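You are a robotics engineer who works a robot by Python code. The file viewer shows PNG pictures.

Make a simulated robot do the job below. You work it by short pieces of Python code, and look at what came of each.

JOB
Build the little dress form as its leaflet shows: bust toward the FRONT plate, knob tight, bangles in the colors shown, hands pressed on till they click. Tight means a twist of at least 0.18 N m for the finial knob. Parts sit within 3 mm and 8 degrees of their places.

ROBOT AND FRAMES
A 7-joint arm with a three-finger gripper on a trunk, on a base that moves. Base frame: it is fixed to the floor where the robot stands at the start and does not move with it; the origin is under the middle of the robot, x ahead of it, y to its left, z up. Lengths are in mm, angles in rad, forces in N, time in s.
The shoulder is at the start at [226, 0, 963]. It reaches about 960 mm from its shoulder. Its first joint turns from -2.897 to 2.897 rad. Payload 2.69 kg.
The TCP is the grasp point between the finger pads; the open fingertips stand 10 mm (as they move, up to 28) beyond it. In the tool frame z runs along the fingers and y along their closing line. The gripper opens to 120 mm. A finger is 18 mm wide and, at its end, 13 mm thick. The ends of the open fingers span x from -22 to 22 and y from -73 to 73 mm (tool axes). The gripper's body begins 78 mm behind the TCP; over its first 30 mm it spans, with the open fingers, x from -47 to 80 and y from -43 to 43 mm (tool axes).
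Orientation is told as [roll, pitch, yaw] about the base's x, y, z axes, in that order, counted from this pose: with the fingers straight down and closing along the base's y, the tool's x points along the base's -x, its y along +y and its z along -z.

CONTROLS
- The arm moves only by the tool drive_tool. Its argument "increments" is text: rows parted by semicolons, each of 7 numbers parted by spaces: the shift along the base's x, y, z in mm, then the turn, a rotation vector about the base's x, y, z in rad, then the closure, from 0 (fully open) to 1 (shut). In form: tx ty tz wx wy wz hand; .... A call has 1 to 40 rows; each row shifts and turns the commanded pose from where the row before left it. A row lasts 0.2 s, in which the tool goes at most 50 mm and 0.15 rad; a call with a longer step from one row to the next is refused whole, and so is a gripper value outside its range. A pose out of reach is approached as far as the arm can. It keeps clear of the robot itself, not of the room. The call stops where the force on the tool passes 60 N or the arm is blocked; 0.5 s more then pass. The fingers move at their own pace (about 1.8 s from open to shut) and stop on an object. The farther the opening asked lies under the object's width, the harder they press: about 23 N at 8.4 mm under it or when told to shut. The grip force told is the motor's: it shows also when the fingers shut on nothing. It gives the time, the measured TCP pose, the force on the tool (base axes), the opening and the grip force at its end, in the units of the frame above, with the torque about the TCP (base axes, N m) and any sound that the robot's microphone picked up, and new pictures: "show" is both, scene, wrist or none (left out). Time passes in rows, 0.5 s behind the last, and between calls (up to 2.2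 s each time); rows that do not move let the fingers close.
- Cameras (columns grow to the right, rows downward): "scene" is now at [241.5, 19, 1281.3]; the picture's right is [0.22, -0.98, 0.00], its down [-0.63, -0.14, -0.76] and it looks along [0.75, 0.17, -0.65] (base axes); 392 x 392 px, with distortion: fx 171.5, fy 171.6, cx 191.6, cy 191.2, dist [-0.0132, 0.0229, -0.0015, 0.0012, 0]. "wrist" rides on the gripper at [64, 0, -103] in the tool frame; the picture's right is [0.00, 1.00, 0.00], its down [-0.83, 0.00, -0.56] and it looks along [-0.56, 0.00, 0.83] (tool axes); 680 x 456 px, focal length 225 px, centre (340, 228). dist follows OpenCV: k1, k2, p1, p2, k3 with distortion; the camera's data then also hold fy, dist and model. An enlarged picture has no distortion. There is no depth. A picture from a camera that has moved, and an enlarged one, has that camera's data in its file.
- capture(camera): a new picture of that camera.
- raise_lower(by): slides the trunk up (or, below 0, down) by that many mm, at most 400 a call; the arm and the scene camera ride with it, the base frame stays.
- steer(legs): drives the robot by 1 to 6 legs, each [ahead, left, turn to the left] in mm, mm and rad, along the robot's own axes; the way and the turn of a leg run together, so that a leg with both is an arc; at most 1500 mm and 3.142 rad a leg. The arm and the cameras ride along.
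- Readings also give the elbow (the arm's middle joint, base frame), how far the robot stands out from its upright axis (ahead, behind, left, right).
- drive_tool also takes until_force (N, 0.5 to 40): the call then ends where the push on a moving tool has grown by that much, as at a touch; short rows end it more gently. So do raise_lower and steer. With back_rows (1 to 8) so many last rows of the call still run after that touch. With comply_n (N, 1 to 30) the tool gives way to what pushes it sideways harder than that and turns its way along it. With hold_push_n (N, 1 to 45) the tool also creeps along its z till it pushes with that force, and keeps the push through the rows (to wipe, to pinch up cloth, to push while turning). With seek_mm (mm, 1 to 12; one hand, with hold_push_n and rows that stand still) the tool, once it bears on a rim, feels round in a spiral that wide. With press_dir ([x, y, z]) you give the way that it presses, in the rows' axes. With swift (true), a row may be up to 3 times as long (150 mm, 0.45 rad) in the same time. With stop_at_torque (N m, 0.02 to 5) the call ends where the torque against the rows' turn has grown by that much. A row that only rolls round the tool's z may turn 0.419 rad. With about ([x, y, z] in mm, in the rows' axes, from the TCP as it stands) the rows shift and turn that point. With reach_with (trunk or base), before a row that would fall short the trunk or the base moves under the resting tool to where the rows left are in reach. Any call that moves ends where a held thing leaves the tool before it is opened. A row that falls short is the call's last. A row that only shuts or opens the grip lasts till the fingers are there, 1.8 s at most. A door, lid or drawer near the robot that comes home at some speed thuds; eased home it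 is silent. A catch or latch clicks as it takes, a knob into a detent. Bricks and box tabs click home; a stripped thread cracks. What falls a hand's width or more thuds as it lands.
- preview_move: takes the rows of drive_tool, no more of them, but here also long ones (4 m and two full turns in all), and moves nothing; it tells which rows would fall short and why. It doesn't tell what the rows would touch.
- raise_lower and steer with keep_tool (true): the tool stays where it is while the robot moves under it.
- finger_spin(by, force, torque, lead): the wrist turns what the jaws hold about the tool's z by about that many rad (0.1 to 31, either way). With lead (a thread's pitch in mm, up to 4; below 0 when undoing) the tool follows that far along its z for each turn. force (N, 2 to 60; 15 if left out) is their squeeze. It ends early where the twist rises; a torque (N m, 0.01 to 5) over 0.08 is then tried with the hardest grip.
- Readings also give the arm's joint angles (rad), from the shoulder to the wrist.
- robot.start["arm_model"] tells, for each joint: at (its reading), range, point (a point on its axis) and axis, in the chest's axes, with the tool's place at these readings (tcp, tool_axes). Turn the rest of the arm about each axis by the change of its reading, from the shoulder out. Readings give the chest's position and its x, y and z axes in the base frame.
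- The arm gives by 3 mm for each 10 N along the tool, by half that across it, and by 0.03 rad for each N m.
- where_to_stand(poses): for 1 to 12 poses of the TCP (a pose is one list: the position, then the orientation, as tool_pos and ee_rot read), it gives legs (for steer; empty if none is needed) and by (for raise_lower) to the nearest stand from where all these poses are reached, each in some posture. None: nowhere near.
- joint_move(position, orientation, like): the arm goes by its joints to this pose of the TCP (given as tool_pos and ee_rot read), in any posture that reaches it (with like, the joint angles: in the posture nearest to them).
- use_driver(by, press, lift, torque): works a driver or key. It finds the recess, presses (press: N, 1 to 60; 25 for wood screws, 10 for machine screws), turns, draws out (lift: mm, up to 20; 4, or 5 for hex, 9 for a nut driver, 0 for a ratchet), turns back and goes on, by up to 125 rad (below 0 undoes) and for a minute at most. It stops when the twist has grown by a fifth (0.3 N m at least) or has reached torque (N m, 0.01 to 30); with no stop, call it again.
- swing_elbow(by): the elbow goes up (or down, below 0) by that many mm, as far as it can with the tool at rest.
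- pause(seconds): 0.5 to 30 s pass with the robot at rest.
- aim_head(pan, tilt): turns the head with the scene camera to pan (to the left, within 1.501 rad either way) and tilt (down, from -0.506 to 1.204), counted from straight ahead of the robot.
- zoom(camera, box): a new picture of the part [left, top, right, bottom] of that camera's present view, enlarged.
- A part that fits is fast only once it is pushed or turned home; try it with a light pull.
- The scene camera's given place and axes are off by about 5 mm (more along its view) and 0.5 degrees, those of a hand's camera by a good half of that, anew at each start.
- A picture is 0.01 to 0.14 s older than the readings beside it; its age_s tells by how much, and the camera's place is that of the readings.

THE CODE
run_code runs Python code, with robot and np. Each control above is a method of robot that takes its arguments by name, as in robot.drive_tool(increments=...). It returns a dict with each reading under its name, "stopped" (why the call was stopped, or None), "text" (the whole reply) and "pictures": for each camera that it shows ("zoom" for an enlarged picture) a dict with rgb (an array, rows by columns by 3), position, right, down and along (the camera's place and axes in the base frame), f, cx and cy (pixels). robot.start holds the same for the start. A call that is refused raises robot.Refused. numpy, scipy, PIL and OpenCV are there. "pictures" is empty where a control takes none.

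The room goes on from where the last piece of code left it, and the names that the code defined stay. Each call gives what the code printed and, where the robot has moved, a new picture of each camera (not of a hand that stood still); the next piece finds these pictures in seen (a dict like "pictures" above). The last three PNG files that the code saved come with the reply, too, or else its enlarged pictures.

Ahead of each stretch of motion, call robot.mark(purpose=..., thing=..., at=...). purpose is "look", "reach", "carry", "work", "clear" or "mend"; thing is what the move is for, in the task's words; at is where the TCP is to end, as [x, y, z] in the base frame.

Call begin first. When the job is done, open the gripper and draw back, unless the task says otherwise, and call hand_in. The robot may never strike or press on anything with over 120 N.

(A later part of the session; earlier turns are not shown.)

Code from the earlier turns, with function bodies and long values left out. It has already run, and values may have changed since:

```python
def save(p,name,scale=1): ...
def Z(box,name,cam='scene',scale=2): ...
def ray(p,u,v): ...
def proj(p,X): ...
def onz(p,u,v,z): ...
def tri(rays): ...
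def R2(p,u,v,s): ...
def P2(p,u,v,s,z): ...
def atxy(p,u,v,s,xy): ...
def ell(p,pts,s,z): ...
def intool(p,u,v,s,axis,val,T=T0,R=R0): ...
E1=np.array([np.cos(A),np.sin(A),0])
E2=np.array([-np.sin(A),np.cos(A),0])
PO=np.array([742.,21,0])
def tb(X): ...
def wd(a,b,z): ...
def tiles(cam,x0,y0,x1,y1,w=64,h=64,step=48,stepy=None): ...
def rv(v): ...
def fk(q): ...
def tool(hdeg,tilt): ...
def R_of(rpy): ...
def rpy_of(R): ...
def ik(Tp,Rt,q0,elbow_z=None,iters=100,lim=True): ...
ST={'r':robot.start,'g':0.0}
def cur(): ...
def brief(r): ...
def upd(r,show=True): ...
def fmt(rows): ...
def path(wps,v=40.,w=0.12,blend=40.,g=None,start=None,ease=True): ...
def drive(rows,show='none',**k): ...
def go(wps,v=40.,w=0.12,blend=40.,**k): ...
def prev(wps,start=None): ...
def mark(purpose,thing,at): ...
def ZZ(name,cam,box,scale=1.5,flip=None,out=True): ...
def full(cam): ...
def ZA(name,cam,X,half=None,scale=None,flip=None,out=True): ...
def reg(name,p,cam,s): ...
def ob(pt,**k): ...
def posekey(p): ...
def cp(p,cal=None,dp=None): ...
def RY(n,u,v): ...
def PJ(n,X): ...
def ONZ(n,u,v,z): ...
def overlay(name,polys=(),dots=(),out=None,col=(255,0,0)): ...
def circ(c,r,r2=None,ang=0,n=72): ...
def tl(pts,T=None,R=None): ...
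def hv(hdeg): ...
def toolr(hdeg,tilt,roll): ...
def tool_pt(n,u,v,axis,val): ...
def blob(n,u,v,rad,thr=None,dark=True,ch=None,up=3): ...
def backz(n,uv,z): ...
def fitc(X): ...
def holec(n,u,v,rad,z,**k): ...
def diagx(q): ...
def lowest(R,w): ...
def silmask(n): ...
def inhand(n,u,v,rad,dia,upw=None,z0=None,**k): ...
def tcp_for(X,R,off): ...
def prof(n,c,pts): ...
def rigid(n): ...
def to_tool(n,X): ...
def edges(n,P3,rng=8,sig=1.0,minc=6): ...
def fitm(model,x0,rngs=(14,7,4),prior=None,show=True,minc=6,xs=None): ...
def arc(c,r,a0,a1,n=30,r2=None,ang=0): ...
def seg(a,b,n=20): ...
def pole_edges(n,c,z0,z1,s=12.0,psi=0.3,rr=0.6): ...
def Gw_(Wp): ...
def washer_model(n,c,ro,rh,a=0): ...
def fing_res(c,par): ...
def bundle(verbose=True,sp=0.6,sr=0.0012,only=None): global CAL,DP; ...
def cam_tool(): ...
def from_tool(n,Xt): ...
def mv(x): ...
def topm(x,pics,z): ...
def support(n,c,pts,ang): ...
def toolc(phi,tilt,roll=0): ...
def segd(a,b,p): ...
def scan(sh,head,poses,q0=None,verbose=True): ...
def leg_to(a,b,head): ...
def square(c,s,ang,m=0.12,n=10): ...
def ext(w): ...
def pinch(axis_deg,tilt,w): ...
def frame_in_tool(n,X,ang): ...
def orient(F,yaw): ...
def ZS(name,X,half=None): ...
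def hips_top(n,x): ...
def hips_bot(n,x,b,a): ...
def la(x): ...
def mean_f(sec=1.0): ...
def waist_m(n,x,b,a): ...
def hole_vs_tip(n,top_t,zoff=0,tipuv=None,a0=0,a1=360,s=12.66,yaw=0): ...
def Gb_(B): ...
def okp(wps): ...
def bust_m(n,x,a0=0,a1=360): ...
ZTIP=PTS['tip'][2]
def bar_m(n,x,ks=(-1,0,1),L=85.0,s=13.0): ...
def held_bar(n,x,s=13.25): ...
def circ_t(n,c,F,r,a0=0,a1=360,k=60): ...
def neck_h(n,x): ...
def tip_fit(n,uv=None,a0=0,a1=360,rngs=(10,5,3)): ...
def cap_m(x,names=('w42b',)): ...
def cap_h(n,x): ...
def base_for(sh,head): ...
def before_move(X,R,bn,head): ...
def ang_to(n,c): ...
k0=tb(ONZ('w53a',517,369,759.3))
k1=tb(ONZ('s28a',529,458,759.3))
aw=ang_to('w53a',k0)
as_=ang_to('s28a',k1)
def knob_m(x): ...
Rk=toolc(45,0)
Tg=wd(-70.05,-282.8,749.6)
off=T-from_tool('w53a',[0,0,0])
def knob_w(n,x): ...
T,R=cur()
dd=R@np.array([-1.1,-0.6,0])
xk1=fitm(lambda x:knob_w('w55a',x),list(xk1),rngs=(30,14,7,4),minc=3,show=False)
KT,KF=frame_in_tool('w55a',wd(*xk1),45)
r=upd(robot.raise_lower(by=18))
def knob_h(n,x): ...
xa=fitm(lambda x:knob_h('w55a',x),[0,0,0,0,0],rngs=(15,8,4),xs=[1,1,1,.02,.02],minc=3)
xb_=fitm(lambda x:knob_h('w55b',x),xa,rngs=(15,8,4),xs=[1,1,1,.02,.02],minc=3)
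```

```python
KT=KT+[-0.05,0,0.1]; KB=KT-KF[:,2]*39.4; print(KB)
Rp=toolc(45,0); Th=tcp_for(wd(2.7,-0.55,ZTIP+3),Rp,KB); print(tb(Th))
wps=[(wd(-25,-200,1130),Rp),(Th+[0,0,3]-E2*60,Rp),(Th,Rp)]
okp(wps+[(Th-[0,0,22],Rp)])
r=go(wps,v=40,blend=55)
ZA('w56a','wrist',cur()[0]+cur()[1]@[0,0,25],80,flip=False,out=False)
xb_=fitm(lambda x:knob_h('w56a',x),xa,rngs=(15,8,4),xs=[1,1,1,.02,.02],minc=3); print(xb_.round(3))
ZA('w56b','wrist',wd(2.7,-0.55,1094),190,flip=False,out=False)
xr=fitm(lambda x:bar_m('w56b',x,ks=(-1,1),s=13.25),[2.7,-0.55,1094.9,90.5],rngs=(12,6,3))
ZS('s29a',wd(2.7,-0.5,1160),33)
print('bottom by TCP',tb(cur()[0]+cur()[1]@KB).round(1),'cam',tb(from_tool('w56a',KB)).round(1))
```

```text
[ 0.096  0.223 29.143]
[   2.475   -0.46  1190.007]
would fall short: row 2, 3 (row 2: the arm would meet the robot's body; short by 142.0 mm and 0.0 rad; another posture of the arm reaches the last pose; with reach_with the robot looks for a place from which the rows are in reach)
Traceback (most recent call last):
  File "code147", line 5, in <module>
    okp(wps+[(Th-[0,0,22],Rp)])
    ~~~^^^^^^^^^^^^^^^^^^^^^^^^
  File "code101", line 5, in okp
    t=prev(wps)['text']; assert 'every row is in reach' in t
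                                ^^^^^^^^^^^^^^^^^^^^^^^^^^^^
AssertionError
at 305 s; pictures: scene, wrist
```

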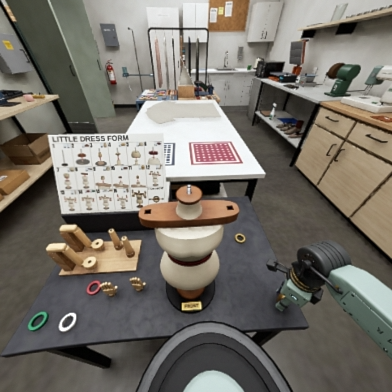

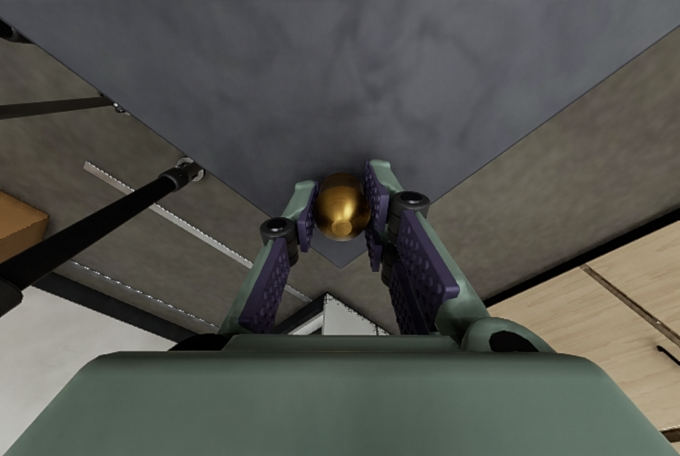

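```python
for w1,w2 in (((30,-220,1130),(30,-50,1190)),((70,-220,1130),(45,-30,1190)),((40,-200,1100),(60,-20,1190))):
    print(w1,w2); prev([(wd(*w1),Rp),(wd(*w2),Rp),(Th+E1*30,Rp),(Th+E1*20,Rp),(Th+E1*10,Rp),(Th,Rp),(Th-[0,0,22],Rp)])
print(robot.where_to_stand(poses=[list(Th)+list(rpy_of(Rp))])['text'])
```

```text
(30, -220, 1130) (30, -50, 1190)
every row is in reach
(70, -220, 1130) (45, -30, 1190)
every row is in reach
(40, -200, 1100) (60, -20, 1190)
every row is in reach
legs: []
by: 0.0
at 305 s; pictures: scene, wrist
```

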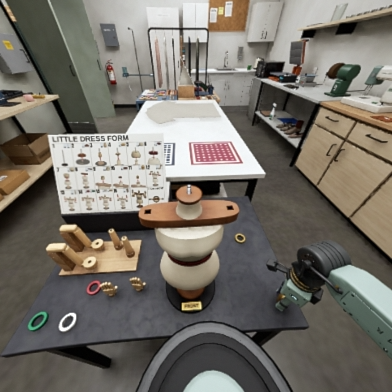

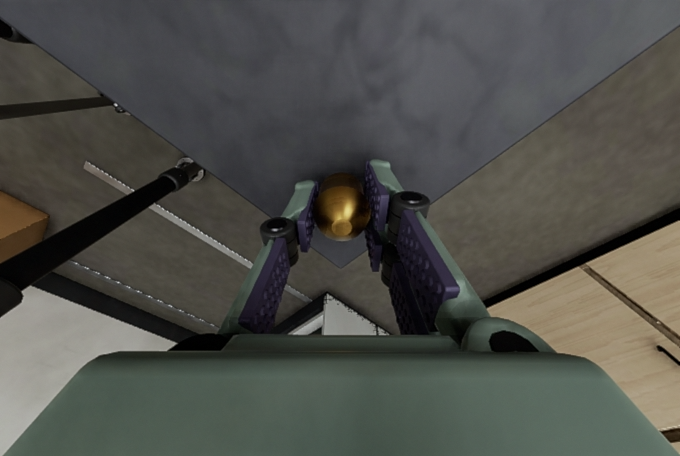

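```python
def gos(wps,v=40.,w=0.12,blend=40.,**k):
    rows=path(wps,v,w,blend); t=robot.preview_move(increments=fmt(rows))['text']
    assert 'every row is in reach' in t,t
    return drive(rows,**k)
wps=[(wd(40,-215,1130),Rp),(wd(32,-50,1192),Rp),(Th,Rp)]
r=gos(wps,v=40,blend=50)
ZA('w56a','wrist',cur()[0]+cur()[1]@[0,0,25],80,flip=False,out=False)
xb_=fitm(lambda x:knob_h('w56a',x),xa,rngs=(15,8,4),xs=[1,1,1,.02,.02],minc=3); print(xb_.round(3))
ZA('w56b','wrist',wd(2.7,-0.55,1094),190,flip=False,out=False)
xr=fitm(lambda x:bar_m('w56b',x,ks=(-1,1),s=13.25),[2.7,-0.55,1094.9,90.5],rngs=(12,6,3))
ZS('s29a',wd(2.7,-0.5,1160),33)
print('bottom by TCP',tb(cur()[0]+cur()[1]@KB).round(1),'cam',tb(from_tool('w56a',KB)).round(1))
```

```text
t 309.4 tb [   2.5   -1.4 1189.1] rot [0.003, 0.001, -1.918] F [-0.1, 0.8, -0.2] M [0.01, -0.02, 0.0] open 29.9 gf 20.0 stop None
   q [1.03, 2.161, -0.733, 1.922, -0.649, 1.97, 0.304] elbow [-163. -273. 1260.] trunk [-613.0, 0.0] {"joints allow a turn about the tool's z of": [2.618, -3.316]}
fit [ 0.23  0.03 -0.27  0.   -0.  ] sd [0.1  0.02 0.18 0.   0.  ] med res 0.44 n 92
[ 0.232  0.026 -0.269  0.    -0.003]
fit [   2.33   -2.02 1097.23   89.16] sd [0.16 0.08 0.33 0.1 ] med res 0.3 n 48
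bottom by TCP [   2.8   -1.5 1160. ] cam [   4.4   -1.5 1159.2]
at 309 s; pictures: scene, wrist, w56a.png, w56b.png, s29a.png
```

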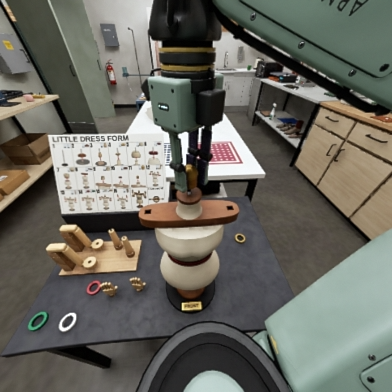

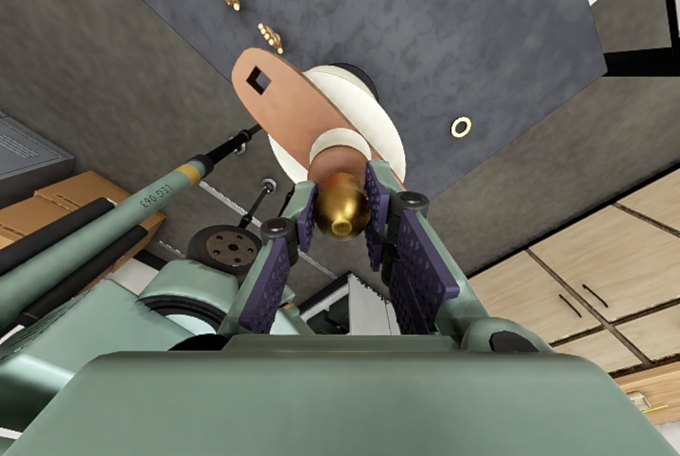

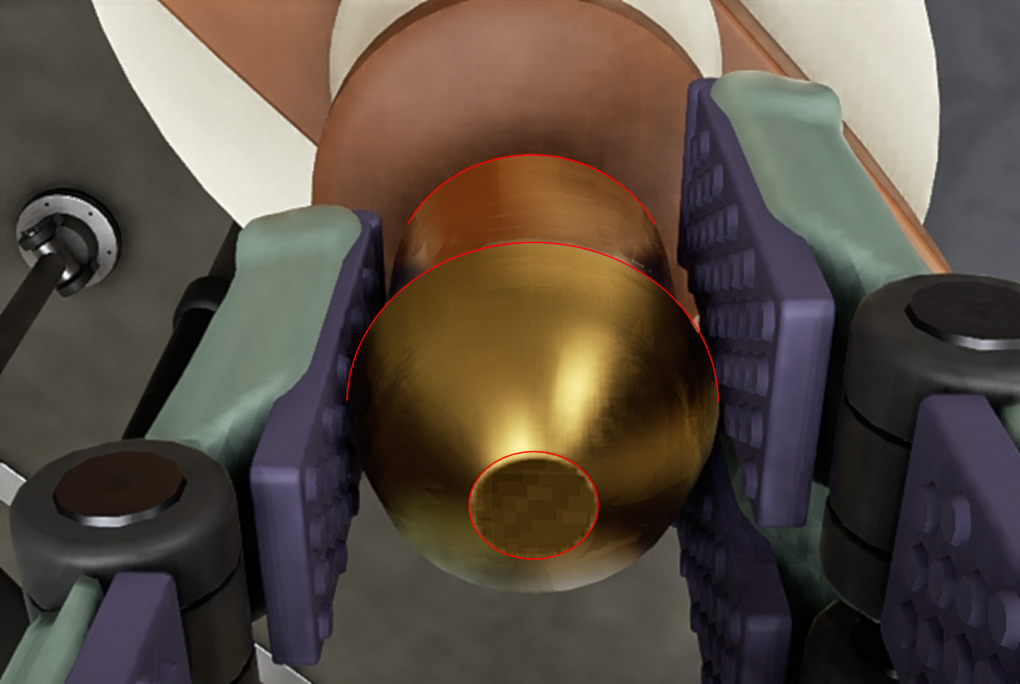

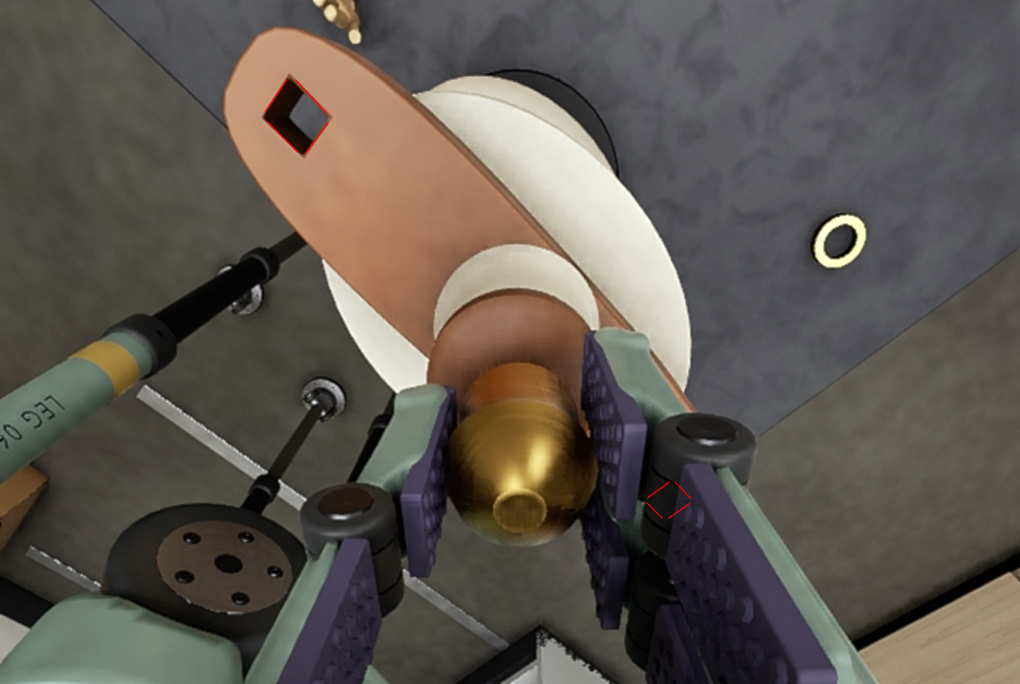

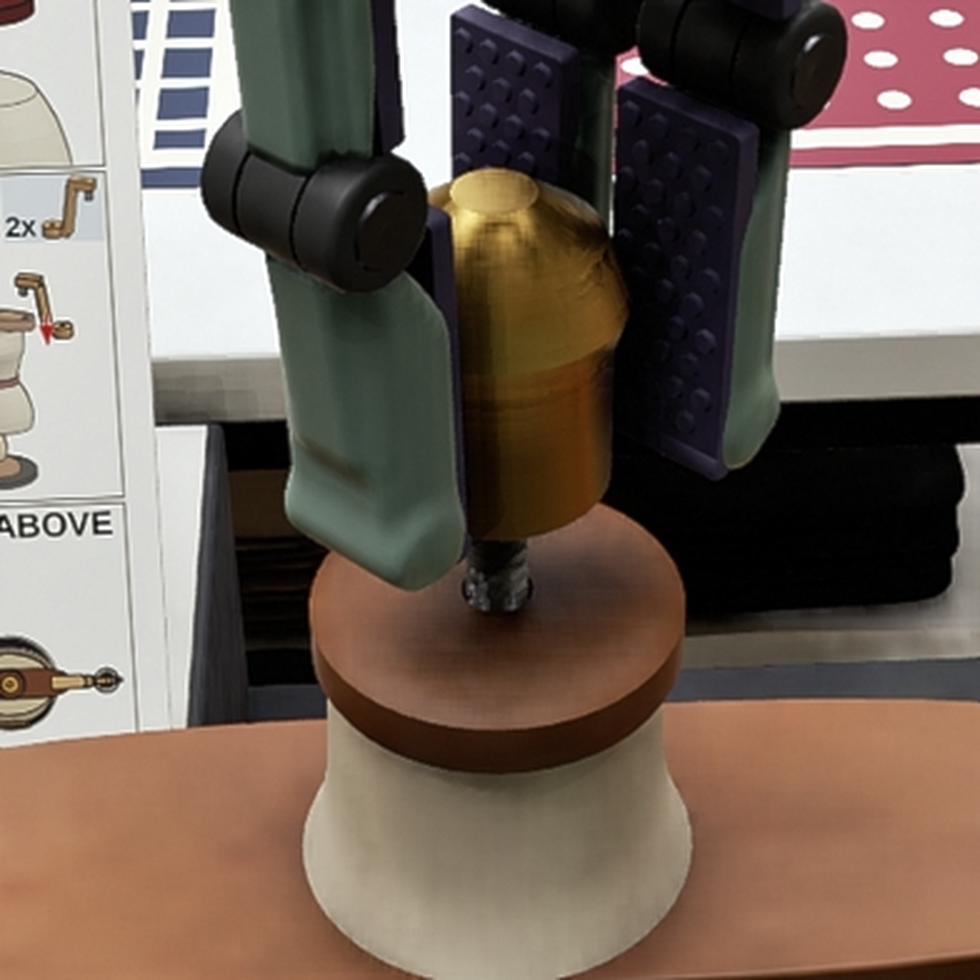

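```python
n='w56b'
x1=fitm(lambda x:[(n,arc(wd(x[0],x[1],1138.2),24,45-55,45+85,40))],[2.7,-0.55],rngs=(8,5,3),show=False)
x2=fitm(lambda x:[(n,arc(wd(x[0],x[1],1094.7),26.84,45-70,45+80,40))],[2.7,-0.55],rngs=(8,5,3),show=False)
x3=fitm(lambda x:bar_m(n,[x[0],x[1],1094.7,90.5],ks=(1,),s=13.25),[2.7,-0.55],rngs=(8,5,3),show=False)
kb=tb(from_tool(n,KB)); print(kb,kb[:2]-x1,kb[:2]-x2,kb[:2]-x3)
n='s29a'
xs1=fitm(lambda x:[(n,arc(wd(x[0],x[1],x[2]-2.05),24,100,320,60)),(n,arc(wd(x[0],x[1],x[2]-9.2),24,120,240,30))],[2.7,-0.55,1140.3],rngs=(14,6,3),show=False,prior=lambda x:[(x[2]-1140.3)/0.05])
xs2=fitm(lambda x:[(n,circ(wd(x[0],x[1],x[2]+39.4),5.02,n=40)),(n,arc(wd(x[0],x[1],x[2]),13.95,170,265,30))],[2.7,-1.2,1160],rngs=(14,6,3),show=False,minc=3)
xs3=fitm(lambda x:[(n,seg(wd(xs1[0],x[0]+s*3.85,1143),wd(xs1[0],x[0]+s*3.85,1150))) for s in (1,-1)],[xs1[1]],rngs=(8,5,3),show=False,minc=3)
overlay(n,[circ(wd(xs1[0],xs1[1],xs1[2]-2.05),24),circ(wd(xs2[0],xs2[1],xs2[2]+39.4),5.02),circ(wd(*xs2),13.95)]+[seg(wd(xs1[0],xs3[0]+s*3.85,1143),wd(xs1[0],xs3[0]+s*3.85,1150)) for s in (1,-1)])
print(xs2-xs1,xs2[1]-xs3[0])
```

```text
fit [ 4.82 -0.49] sd [0.1  0.07] med res 0.49 n 40
fit [ 4.42 -0.64] sd [0.08 0.07] med res 0.25 n 40
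fit [ 3.67 -1.48] sd [0.09 0.07] med res 0.27 n 40
[   4.397   -1.508 1159.239] [-0.425 -1.023] [-0.026 -0.866] [ 0.727 -0.032]
fit [   1.88   -1.02 1142.74] sd [0.35 0.05 0.34] med res 0.5 n 88
fit [   2.93   -1.29 1161.1 ] sd [0.28 0.04 0.19] med res 0.48 n 67
fit [-0.93] sd [0.05] med res 1.09 n 27
[ 1.047 -0.273 18.362] -0.3590166967899655
at 309 s; pictures: s29a.png
```

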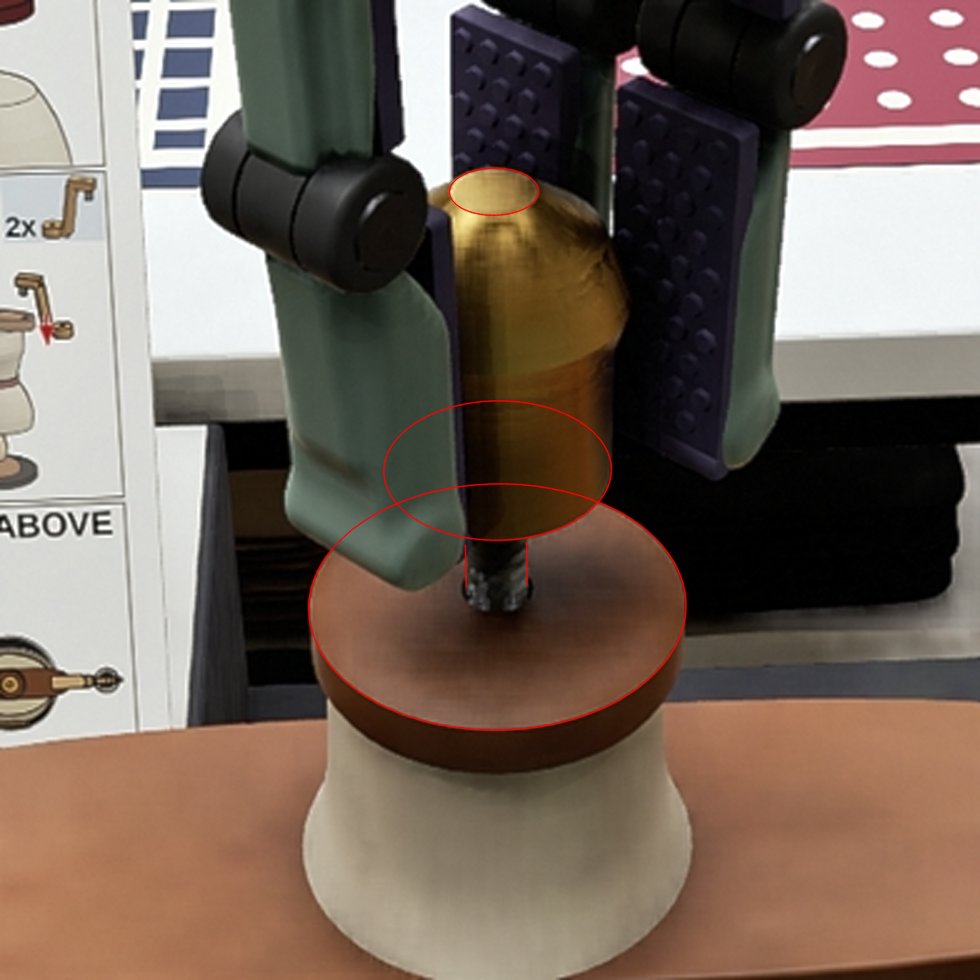

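```python
g=ST['g']
rows=[list(E2*0.2+[0,0,-1.0])+[0,0,0,g]]+[[0,0,-z,0,0,0,g] for z in (1,1,1,1,1,1,1,1)]
r=drive(rows,until_force=3)
F,M=mean_f(0.5)
print('bottom by TCP',tb(cur()[0]+cur()[1]@KB).round(1))
ZS('s30a',wd(2.7,-0.5,1160),33)
ZA('w57a','wrist',cur()[0]+cur()[1]@[0,0,25],80,flip=False,out=False)
xb_=fitm(lambda x:knob_h('w57a',x),xa,rngs=(15,8,4),xs=[1,1,1,.02,.02],minc=3); print(xb_.round(3))
```

```text
t 311.6 tb [   2.     0.5 1180.3] rot [0.001, 0.0, -1.918] F [-0.8, 0.3, -0.4] M [0.0, 0.02, -0.05] open 29.9 gf 20.2 stop None
   q [1.033, 2.152, -0.738, 1.948, -0.654, 1.955, 0.309] elbow [-166. -275. 1255.] trunk [-613.0, 0.0] {"joints allow a turn about the tool's z of": [2.618, -3.316]}
F [-0.21  0.25 -0.87] M [-0.05   0.012  0.   ] tb [   2.     0.5 1180.3] [0.003, 0.0, -1.916] ['mean force']
bottom by TCP [   2.3    0.4 1151.2]
fit [ 0.17  0.03 -0.25 -0.   -0.  ] sd [0.09 0.02 0.15 0.   0.  ] med res 0.44 n 95
[ 0.171  0.027 -0.251 -0.    -0.002]
at 312 s; pictures: scene, wrist, s30a.png, w57a.png
```

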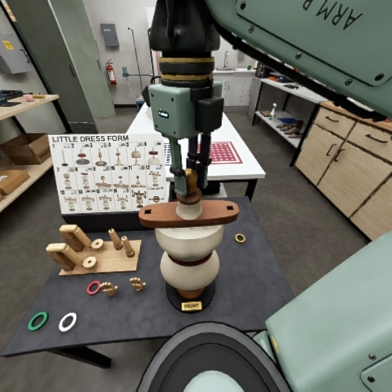

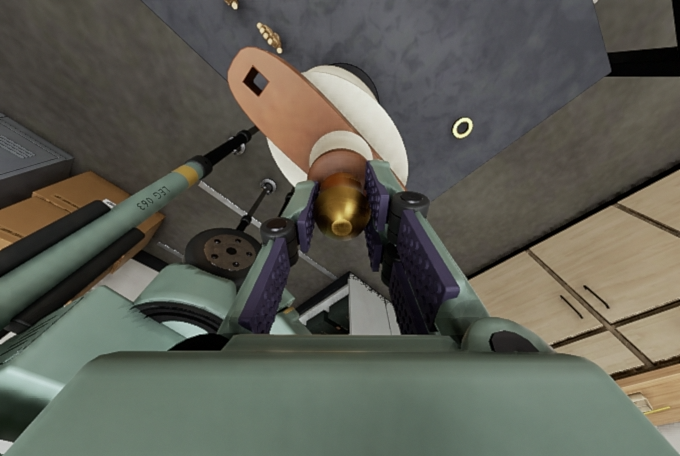

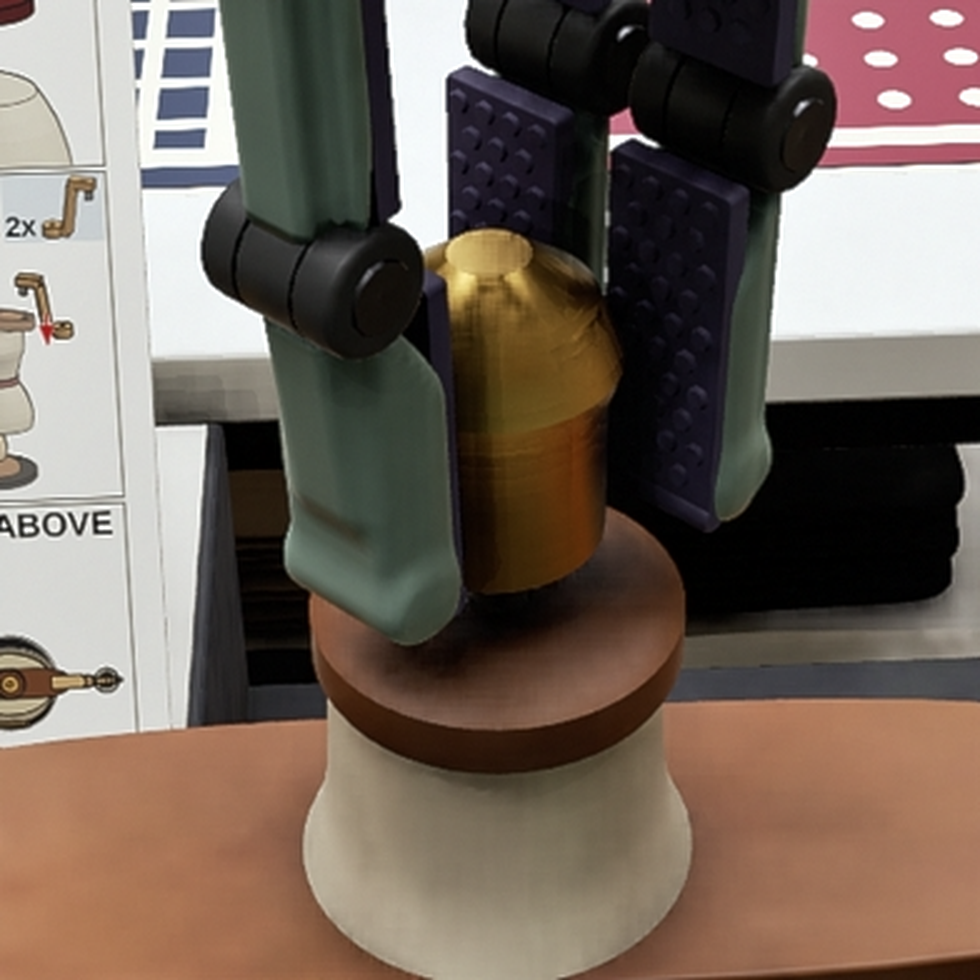

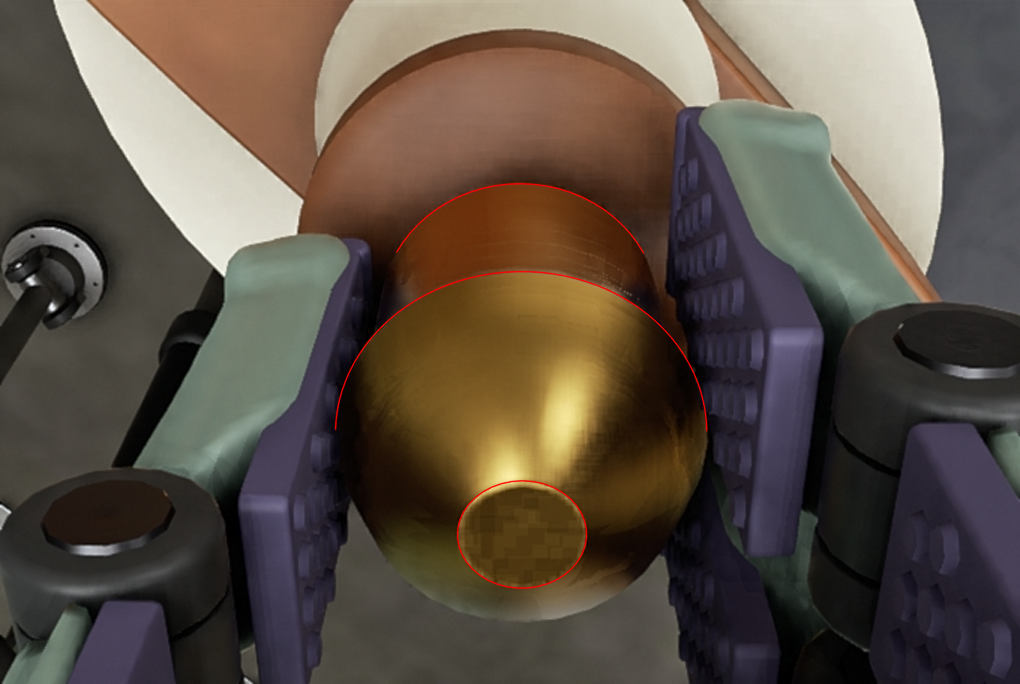

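```python
rows=[[0,0,-1,0,0,0,g] for z in range(12)]
r=drive(rows,until_force=3)
F,M=mean_f(0.5)
print('bottom by TCP',tb(cur()[0]+cur()[1]@KB).round(1))
ZS('s31a',wd(2.7,-0.5,1160),33)
print(r['text'])
```

```text
t 313.8 tb [   1.2   -0.2 1178.3] rot [0.003, 0.0, -1.916] F [-1.4, -1.4, -0.2] M [-0.03, 0.05, 0.03] open 29.9 gf 20.3 stop stopped in row 6: the force on the tool changed by as much as was asked; the commanded pose now lies on the row's line, as far along as the tool got
   q [1.035, 2.145, -0.742, 1.957, -0.656, 1.95, 0.311] elbow [-165. -276. 1253.] trunk [-614.0, -1.0] {"joints allow a turn about the tool's z of": [2.618, -3.316], 'stopped in row 6': "the force on the tool changed by as much as was asked; the commanded pose now lies on the row's line, as far along as the tool got"}
F [-2.28 -0.17 -0.62] M [-0.015  0.062 -0.03 ] tb [   1.2   -0.2 1178.7] [0.003, 0.0, -1.916] ['mean force']
bottom by TCP [   1.5   -0.4 1149.6]
time: 313.8
tool_pos: [743.2, 21.3, 1178.3]
ee_rot: [0.003, 0.0, -1.916]
force: [-1.4, -1.4, -0.2]
ft_torque: [-0.03, 0.05, 0.03]
opening: 29.9
gripper_force: 20.3
joint angles: [1.035, 2.145, -0.742, 1.957, -0.656, 1.95, 0.311]
elbow: [709.0, -299.4, 1252.6]
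joints allow a turn about the tool's z of: [2.618, -3.316]
trunk travel left (down, up): [-614.0, -1.0]
robot x, y, heading: [283.8, -134.2, 0.166]
stands out: [533.0, 306.0, 306.0, 306.0]
chest position: [407.8, -112.6, 1037.0]
chest axes: [[0.986, 0.1666, 0.0002], [-0.1666, 0.986, 0.0], [-0.0002, -0.0001, 1.0]]
head pan, tilt: [0.218, 0.702]
stopped in row 6: the force on the tool changed by as much as was asked; the commanded pose now lies on the row's line, as far along as the tool got
at 314 s; pictures: scene, wrist, s31a.png
```

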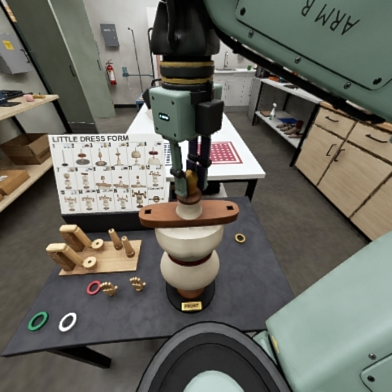

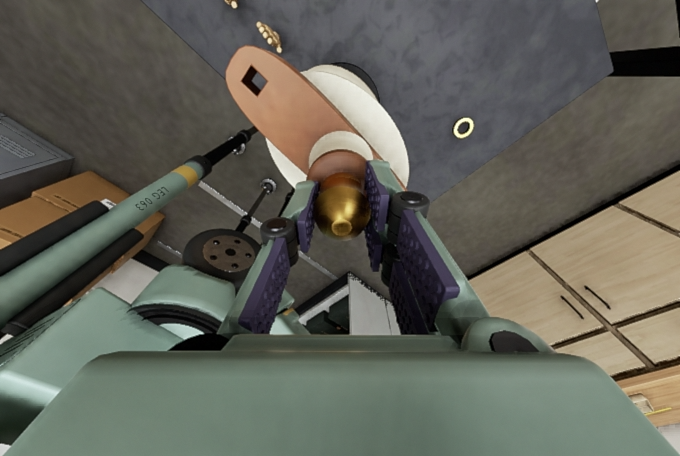

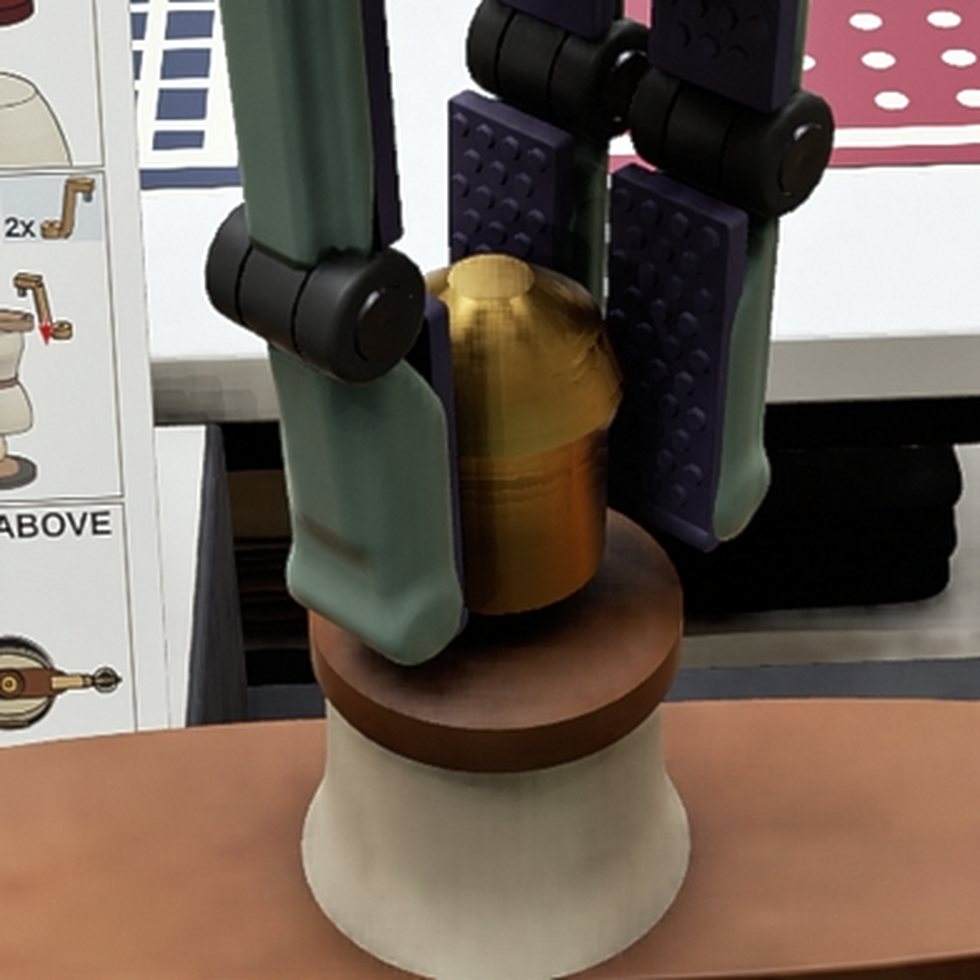

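```python
mark('work','knob (step 11)',wd(2,-0.4,1170))
r=drive([list(-E1*0.6)+[0,0,0,g],[0,0,0,0,0,0,g],[0,0,0,0,0,0,g]])
print(tb(PO+np.array(r['mean force'])))
z0=cur()[0][2]
r=drive([[0,0,0,0,0,0,g]]*2+[[0,0,0,0,0,-a,g] for a in (0.1,0.2,0.3,0.3,0.3,0.3,0.2,0.1)],hold_push_n=4,stop_at_torque=0.15)
print(r['text'])
F,M=mean_f(0.5)
ZS('s32a',wd(2.7,-0.5,1160),33)
```

```text
t 315.0 tb [   1.1   -0.2 1178.6] rot [0.002, -0.001, -1.92] F [-0.8, -0.5, -0.7] M [0.01, -0.01, 0.0] open 29.9 gf 20.2 stop None
   q [1.035, 2.147, -0.74, 1.957, -0.656, 1.95, 0.311] elbow [-165. -278. 1254.] trunk [-614.0, -1.0] {'mean force': [-0.86, 0.08, -0.54], "joints allow a turn about the tool's z of": [2.618, -3.316]}
[-0.746  0.436 -0.54 ]
t 317.5 tb [   0.7    0.9 1174.6] rot [0.002, 0.005, 2.561] F [-0.1, 0.3, 2.6] M [-0.02, 0.02, 0.02] open 29.9 gf 20.2 stop None
   q [1.084, 2.182, -0.752, 1.963, -0.639, 1.913, 2.073] elbow [-179. -277. 1262.] trunk [-614.0, -1.0] {"joints allow a turn about the tool's z of": [0.873, -5.061]}
time: 317.5
tool_pos: [742.3, 22.1, 1174.6]
ee_rot: [0.002, 0.005, 2.561]
force: [-0.1, 0.3, 2.6]
ft_torque: [-0.02, 0.02, 0.02]
opening: 29.9
gripper_force: 20.2
joint angles: [1.084, 2.182, -0.752, 1.963, -0.639, 1.913, 2.073]
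elbow: [697.2, -306.0, 1262.5]
joints allow a turn about the tool's z of: [0.873, -5.061]
trunk travel left (down, up): [-614.0, -1.0]
robot x, y, heading: [283.9, -134.2, 0.166]
stands out: [551.0, 306.0, 306.0, 306.0]
chest position: [407.9, -112.6, 1036.9]
chest axes: [[0.986, 0.1666, 0.0001], [-0.1666, 0.986, 0.0001], [-0.0001, -0.0001, 1.0]]
head pan, tilt: [0.218, 0.702]
F [ 0.8  -0.27  3.35] M [-0.032  0.026  0.01 ] tb [   0.7    0.9 1174.6] [0.002, 0.005, 2.559] ['mean force']
at 318 s; pictures: scene, wrist, s32a.png
```

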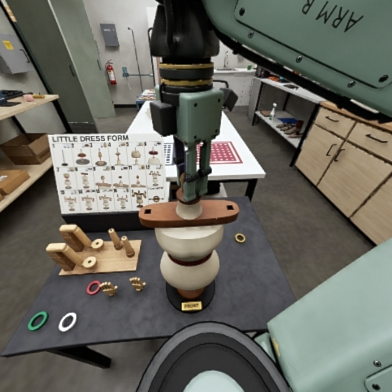

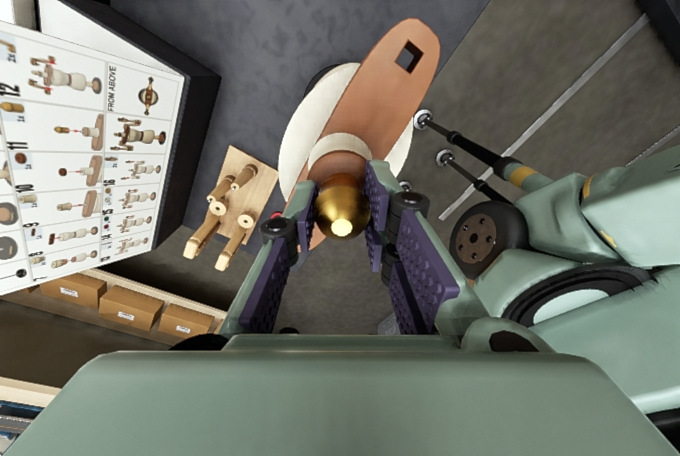

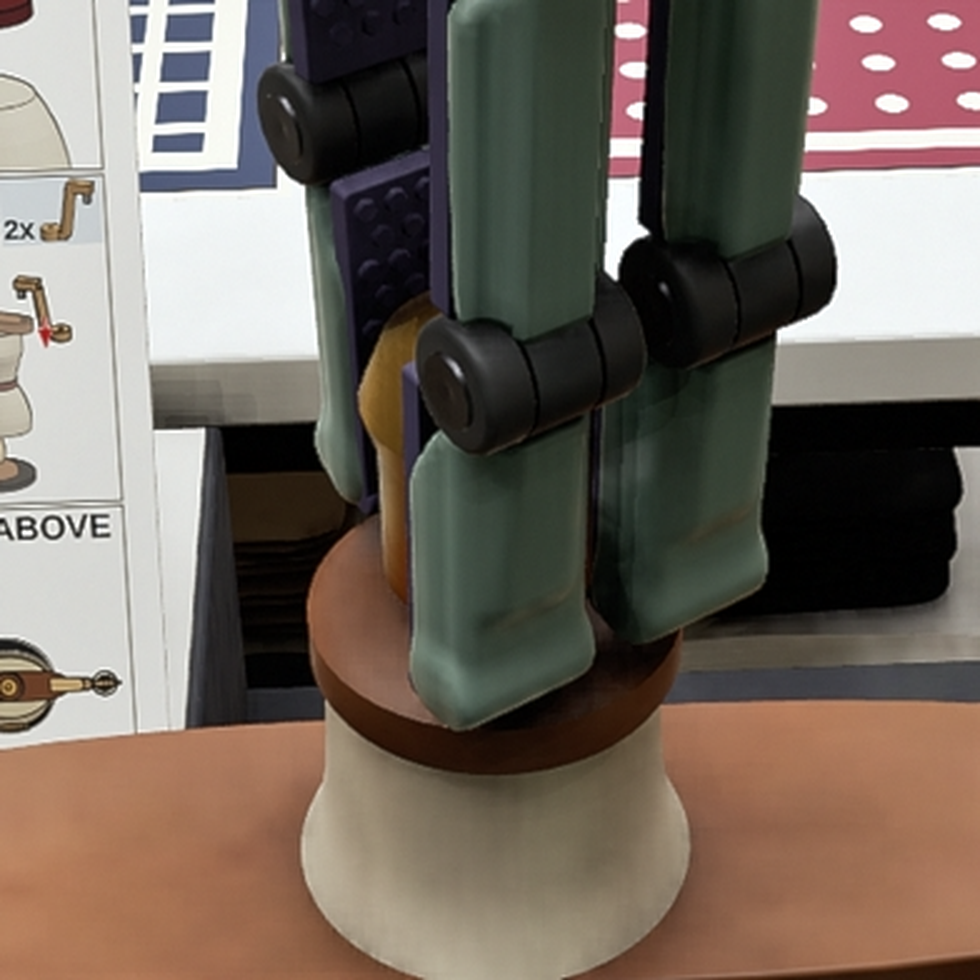

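```python
def knob_check(nm):
    ZA(nm,'wrist',cur()[0]+cur()[1]@[0,0,25],80,flip=False,out=False)
    x=fitm(lambda x:knob_h(nm,[x[0],x[1],x[2],0,0]),[0,0,0],rngs=(25,15,8,4),minc=3)
    T,R=cur(); print('knob bottom: TCP',tb(T+R@(KB+x)).round(1),'cam',tb(from_tool(nm,KB+x)).round(1)); return x
knob_check('w58a')
r=upd(robot.finger_spin(by=9.4,force=15,torque=0.25,lead=1.25)); print(r['text'])
knob_check('w58b')
ZS('s33a',wd(2.7,-0.5,1160),33)
```

```text
fit [ 0.05 -0.02 -0.02] sd [0.07 0.02 0.12] med res 0.46 n 108
knob bottom: TCP [   0.7    0.5 1145.5] cam [   2.    -0.8 1146.8]
t 353.9 tb [   2.5    0.  1174.7] rot [0.009, 0.012, 2.587] F [-0.3, 0.4, -0.7] M [0.0, -0.01, -0.01] open 44.7 gf 0.0 stop None
   q [1.049, 2.161, -0.75, 1.965, -0.654, 1.939, 2.075] elbow [-168. -278. 1261.] trunk [-614.0, -1.0] {'mean force': [0.08, 0.06, 0.03], 'fingers rolled': 9.407, 'strokes': 7}
time: 353.9
tool_pos: [744.3, 22.1, 1174.7]
ee_rot: [0.009, 0.012, 2.587]
force: [-0.3, 0.4, -0.7]
mean force: [0.08, 0.06, 0.03]
ft_torque: [0.0, -0.01, -0.01]
opening: 44.7
gripper_force: 0.0
joint angles: [1.049, 2.161, -0.75, 1.965, -0.654, 1.939, 2.075]
elbow: [707.3, -301.4, 1261.3]
trunk travel left (down, up): [-614.0, -1.0]
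robot x, y, heading: [283.9, -134.2, 0.166]
stands out: [553.0, 306.0, 306.0, 306.0]
chest position: [407.9, -114.0, 1037.0]
chest axes: [[0.986, 0.1666, 0.0], [-0.1666, 0.986, 0.0], [0.0, 0.0, 1.0]]
head pan, tilt: [0.218, 0.702]
fingers rolled: 9.407
strokes: 7
fit [-0.34  0.07  1.32] sd [0.07 0.02 0.12] med res 0.68 n 108
knob bottom: TCP [   2.1   -0.4 1144.2] cam [   2.9   -1.8 1144.5]
at 354 s; pictures: scene, wrist, w58a.png, w58b.png, s33a.png
```

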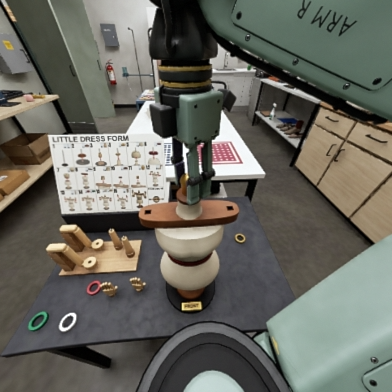

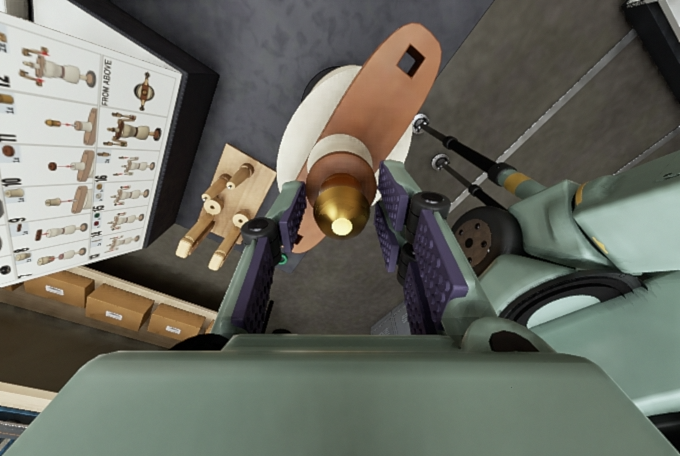

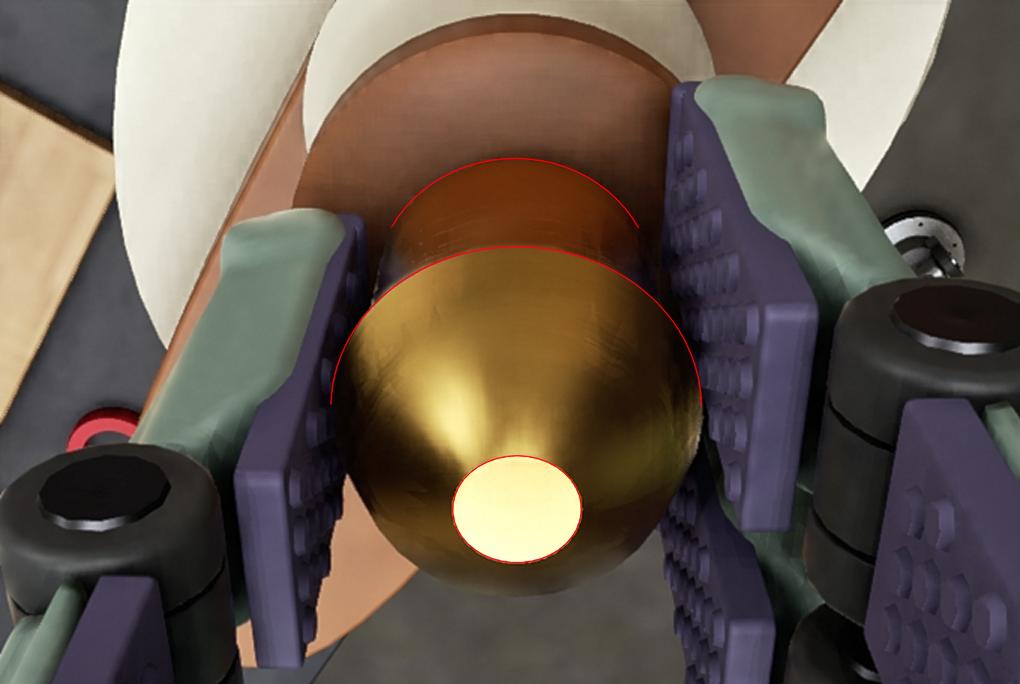

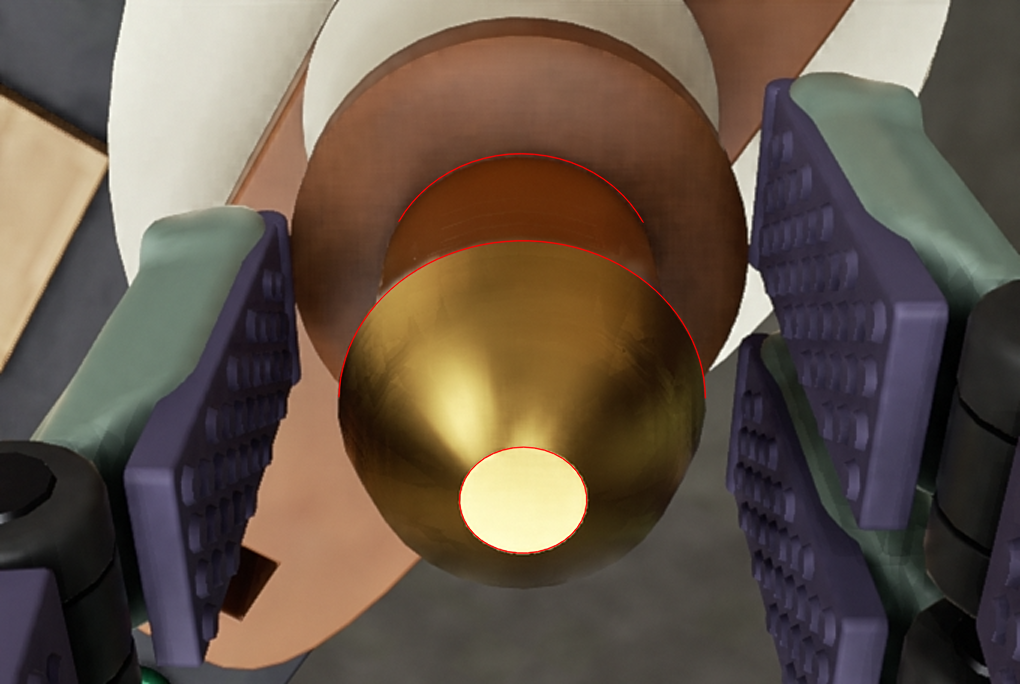

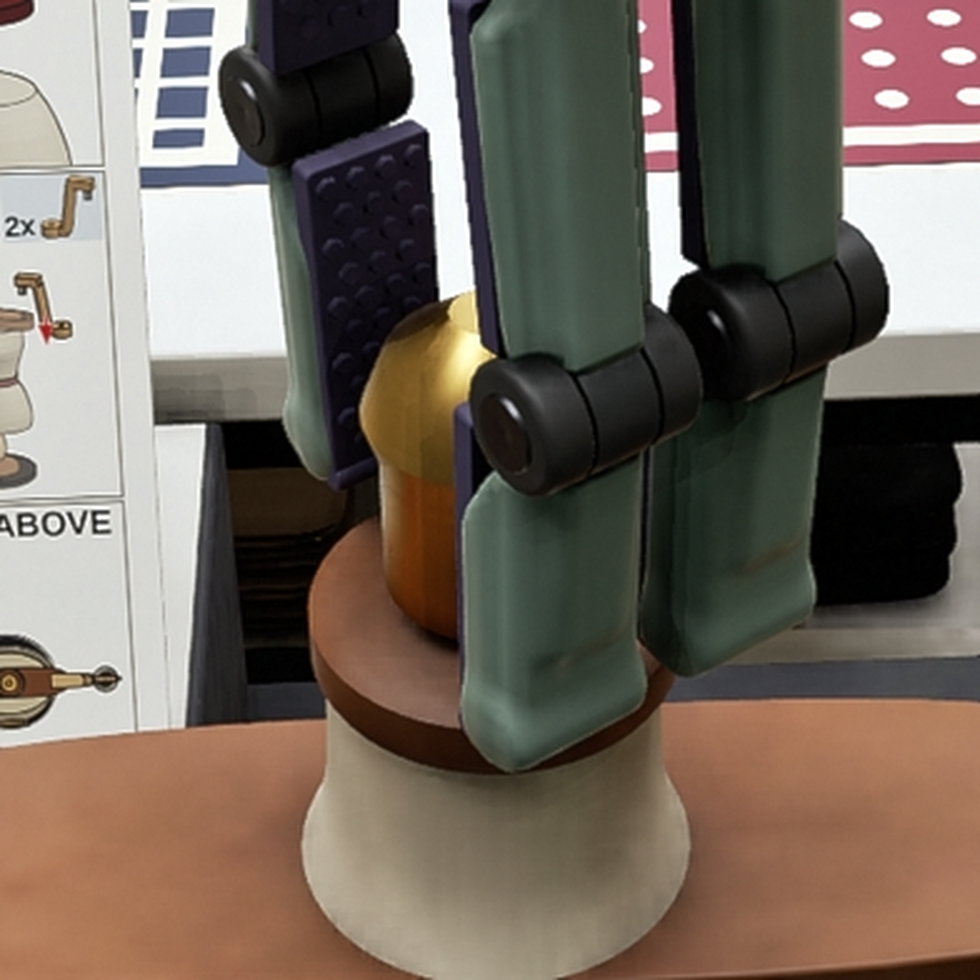

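```python
r=upd(robot.finger_spin(by=27,force=15,torque=0.25,lead=1.25)); print(r['text'])
knob_check('w59a')
ZS('s34a',wd(2.7,-0.5,1160),33)
```

```text
t 416.6 tb [   1.4    0.2 1181.8] rot [0.022, -0.004, -1.808] F [0.5, -0.1, -0.3] M [-0.01, -0.01, -0.02] open 43.9 gf 0.1 stop the twist at the wrist rose to the torque asked for
   q [0.937, 2.087, -0.71, 1.955, -0.702, 2.023, 0.297] elbow [-133. -282. 1242.] trunk [-615.0, -2.0] {'mean force': [-0.22, 0.38, 0.0], 'fingers rolled': 14.451, 'strokes': 10}
time: 416.6
tool_pos: [743.2, 21.8, 1181.8]
ee_rot: [0.022, -0.004, -1.808]
force: [0.5, -0.1, -0.3]
mean force: [-0.22, 0.38, 0.0]
ft_torque: [-0.01, -0.01, -0.02]
opening: 43.9
gripper_force: 0.1
joint angles: [0.937, 2.087, -0.71, 1.955, -0.702, 2.023, 0.297]
elbow: [740.1, -290.8, 1241.8]
trunk travel left (down, up): [-615.0, -2.0]
robot x, y, heading: [283.9, -134.2, 0.166]
stands out: [527.0, 306.0, 306.0, 306.0]
chest position: [407.3, -114.1, 1038.5]
chest axes: [[0.986, 0.1666, 0.0], [-0.1666, 0.986, 0.0], [0.0, 0.0, 1.0]]
head pan, tilt: [0.218, 0.702]
fingers rolled: 14.451
strokes: 10
stopped: the twist at the wrist rose to the torque asked for
fit [-1.82 -1.6   5.68] sd [0.2  0.05 0.38] med res 1.21 n 39
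knob bottom: TCP [  -0.2   -0.9 1147. ] cam [   0.9   -1.1 1148.2]
at 417 s; pictures: scene, wrist, w59a.png, s34a.png
```

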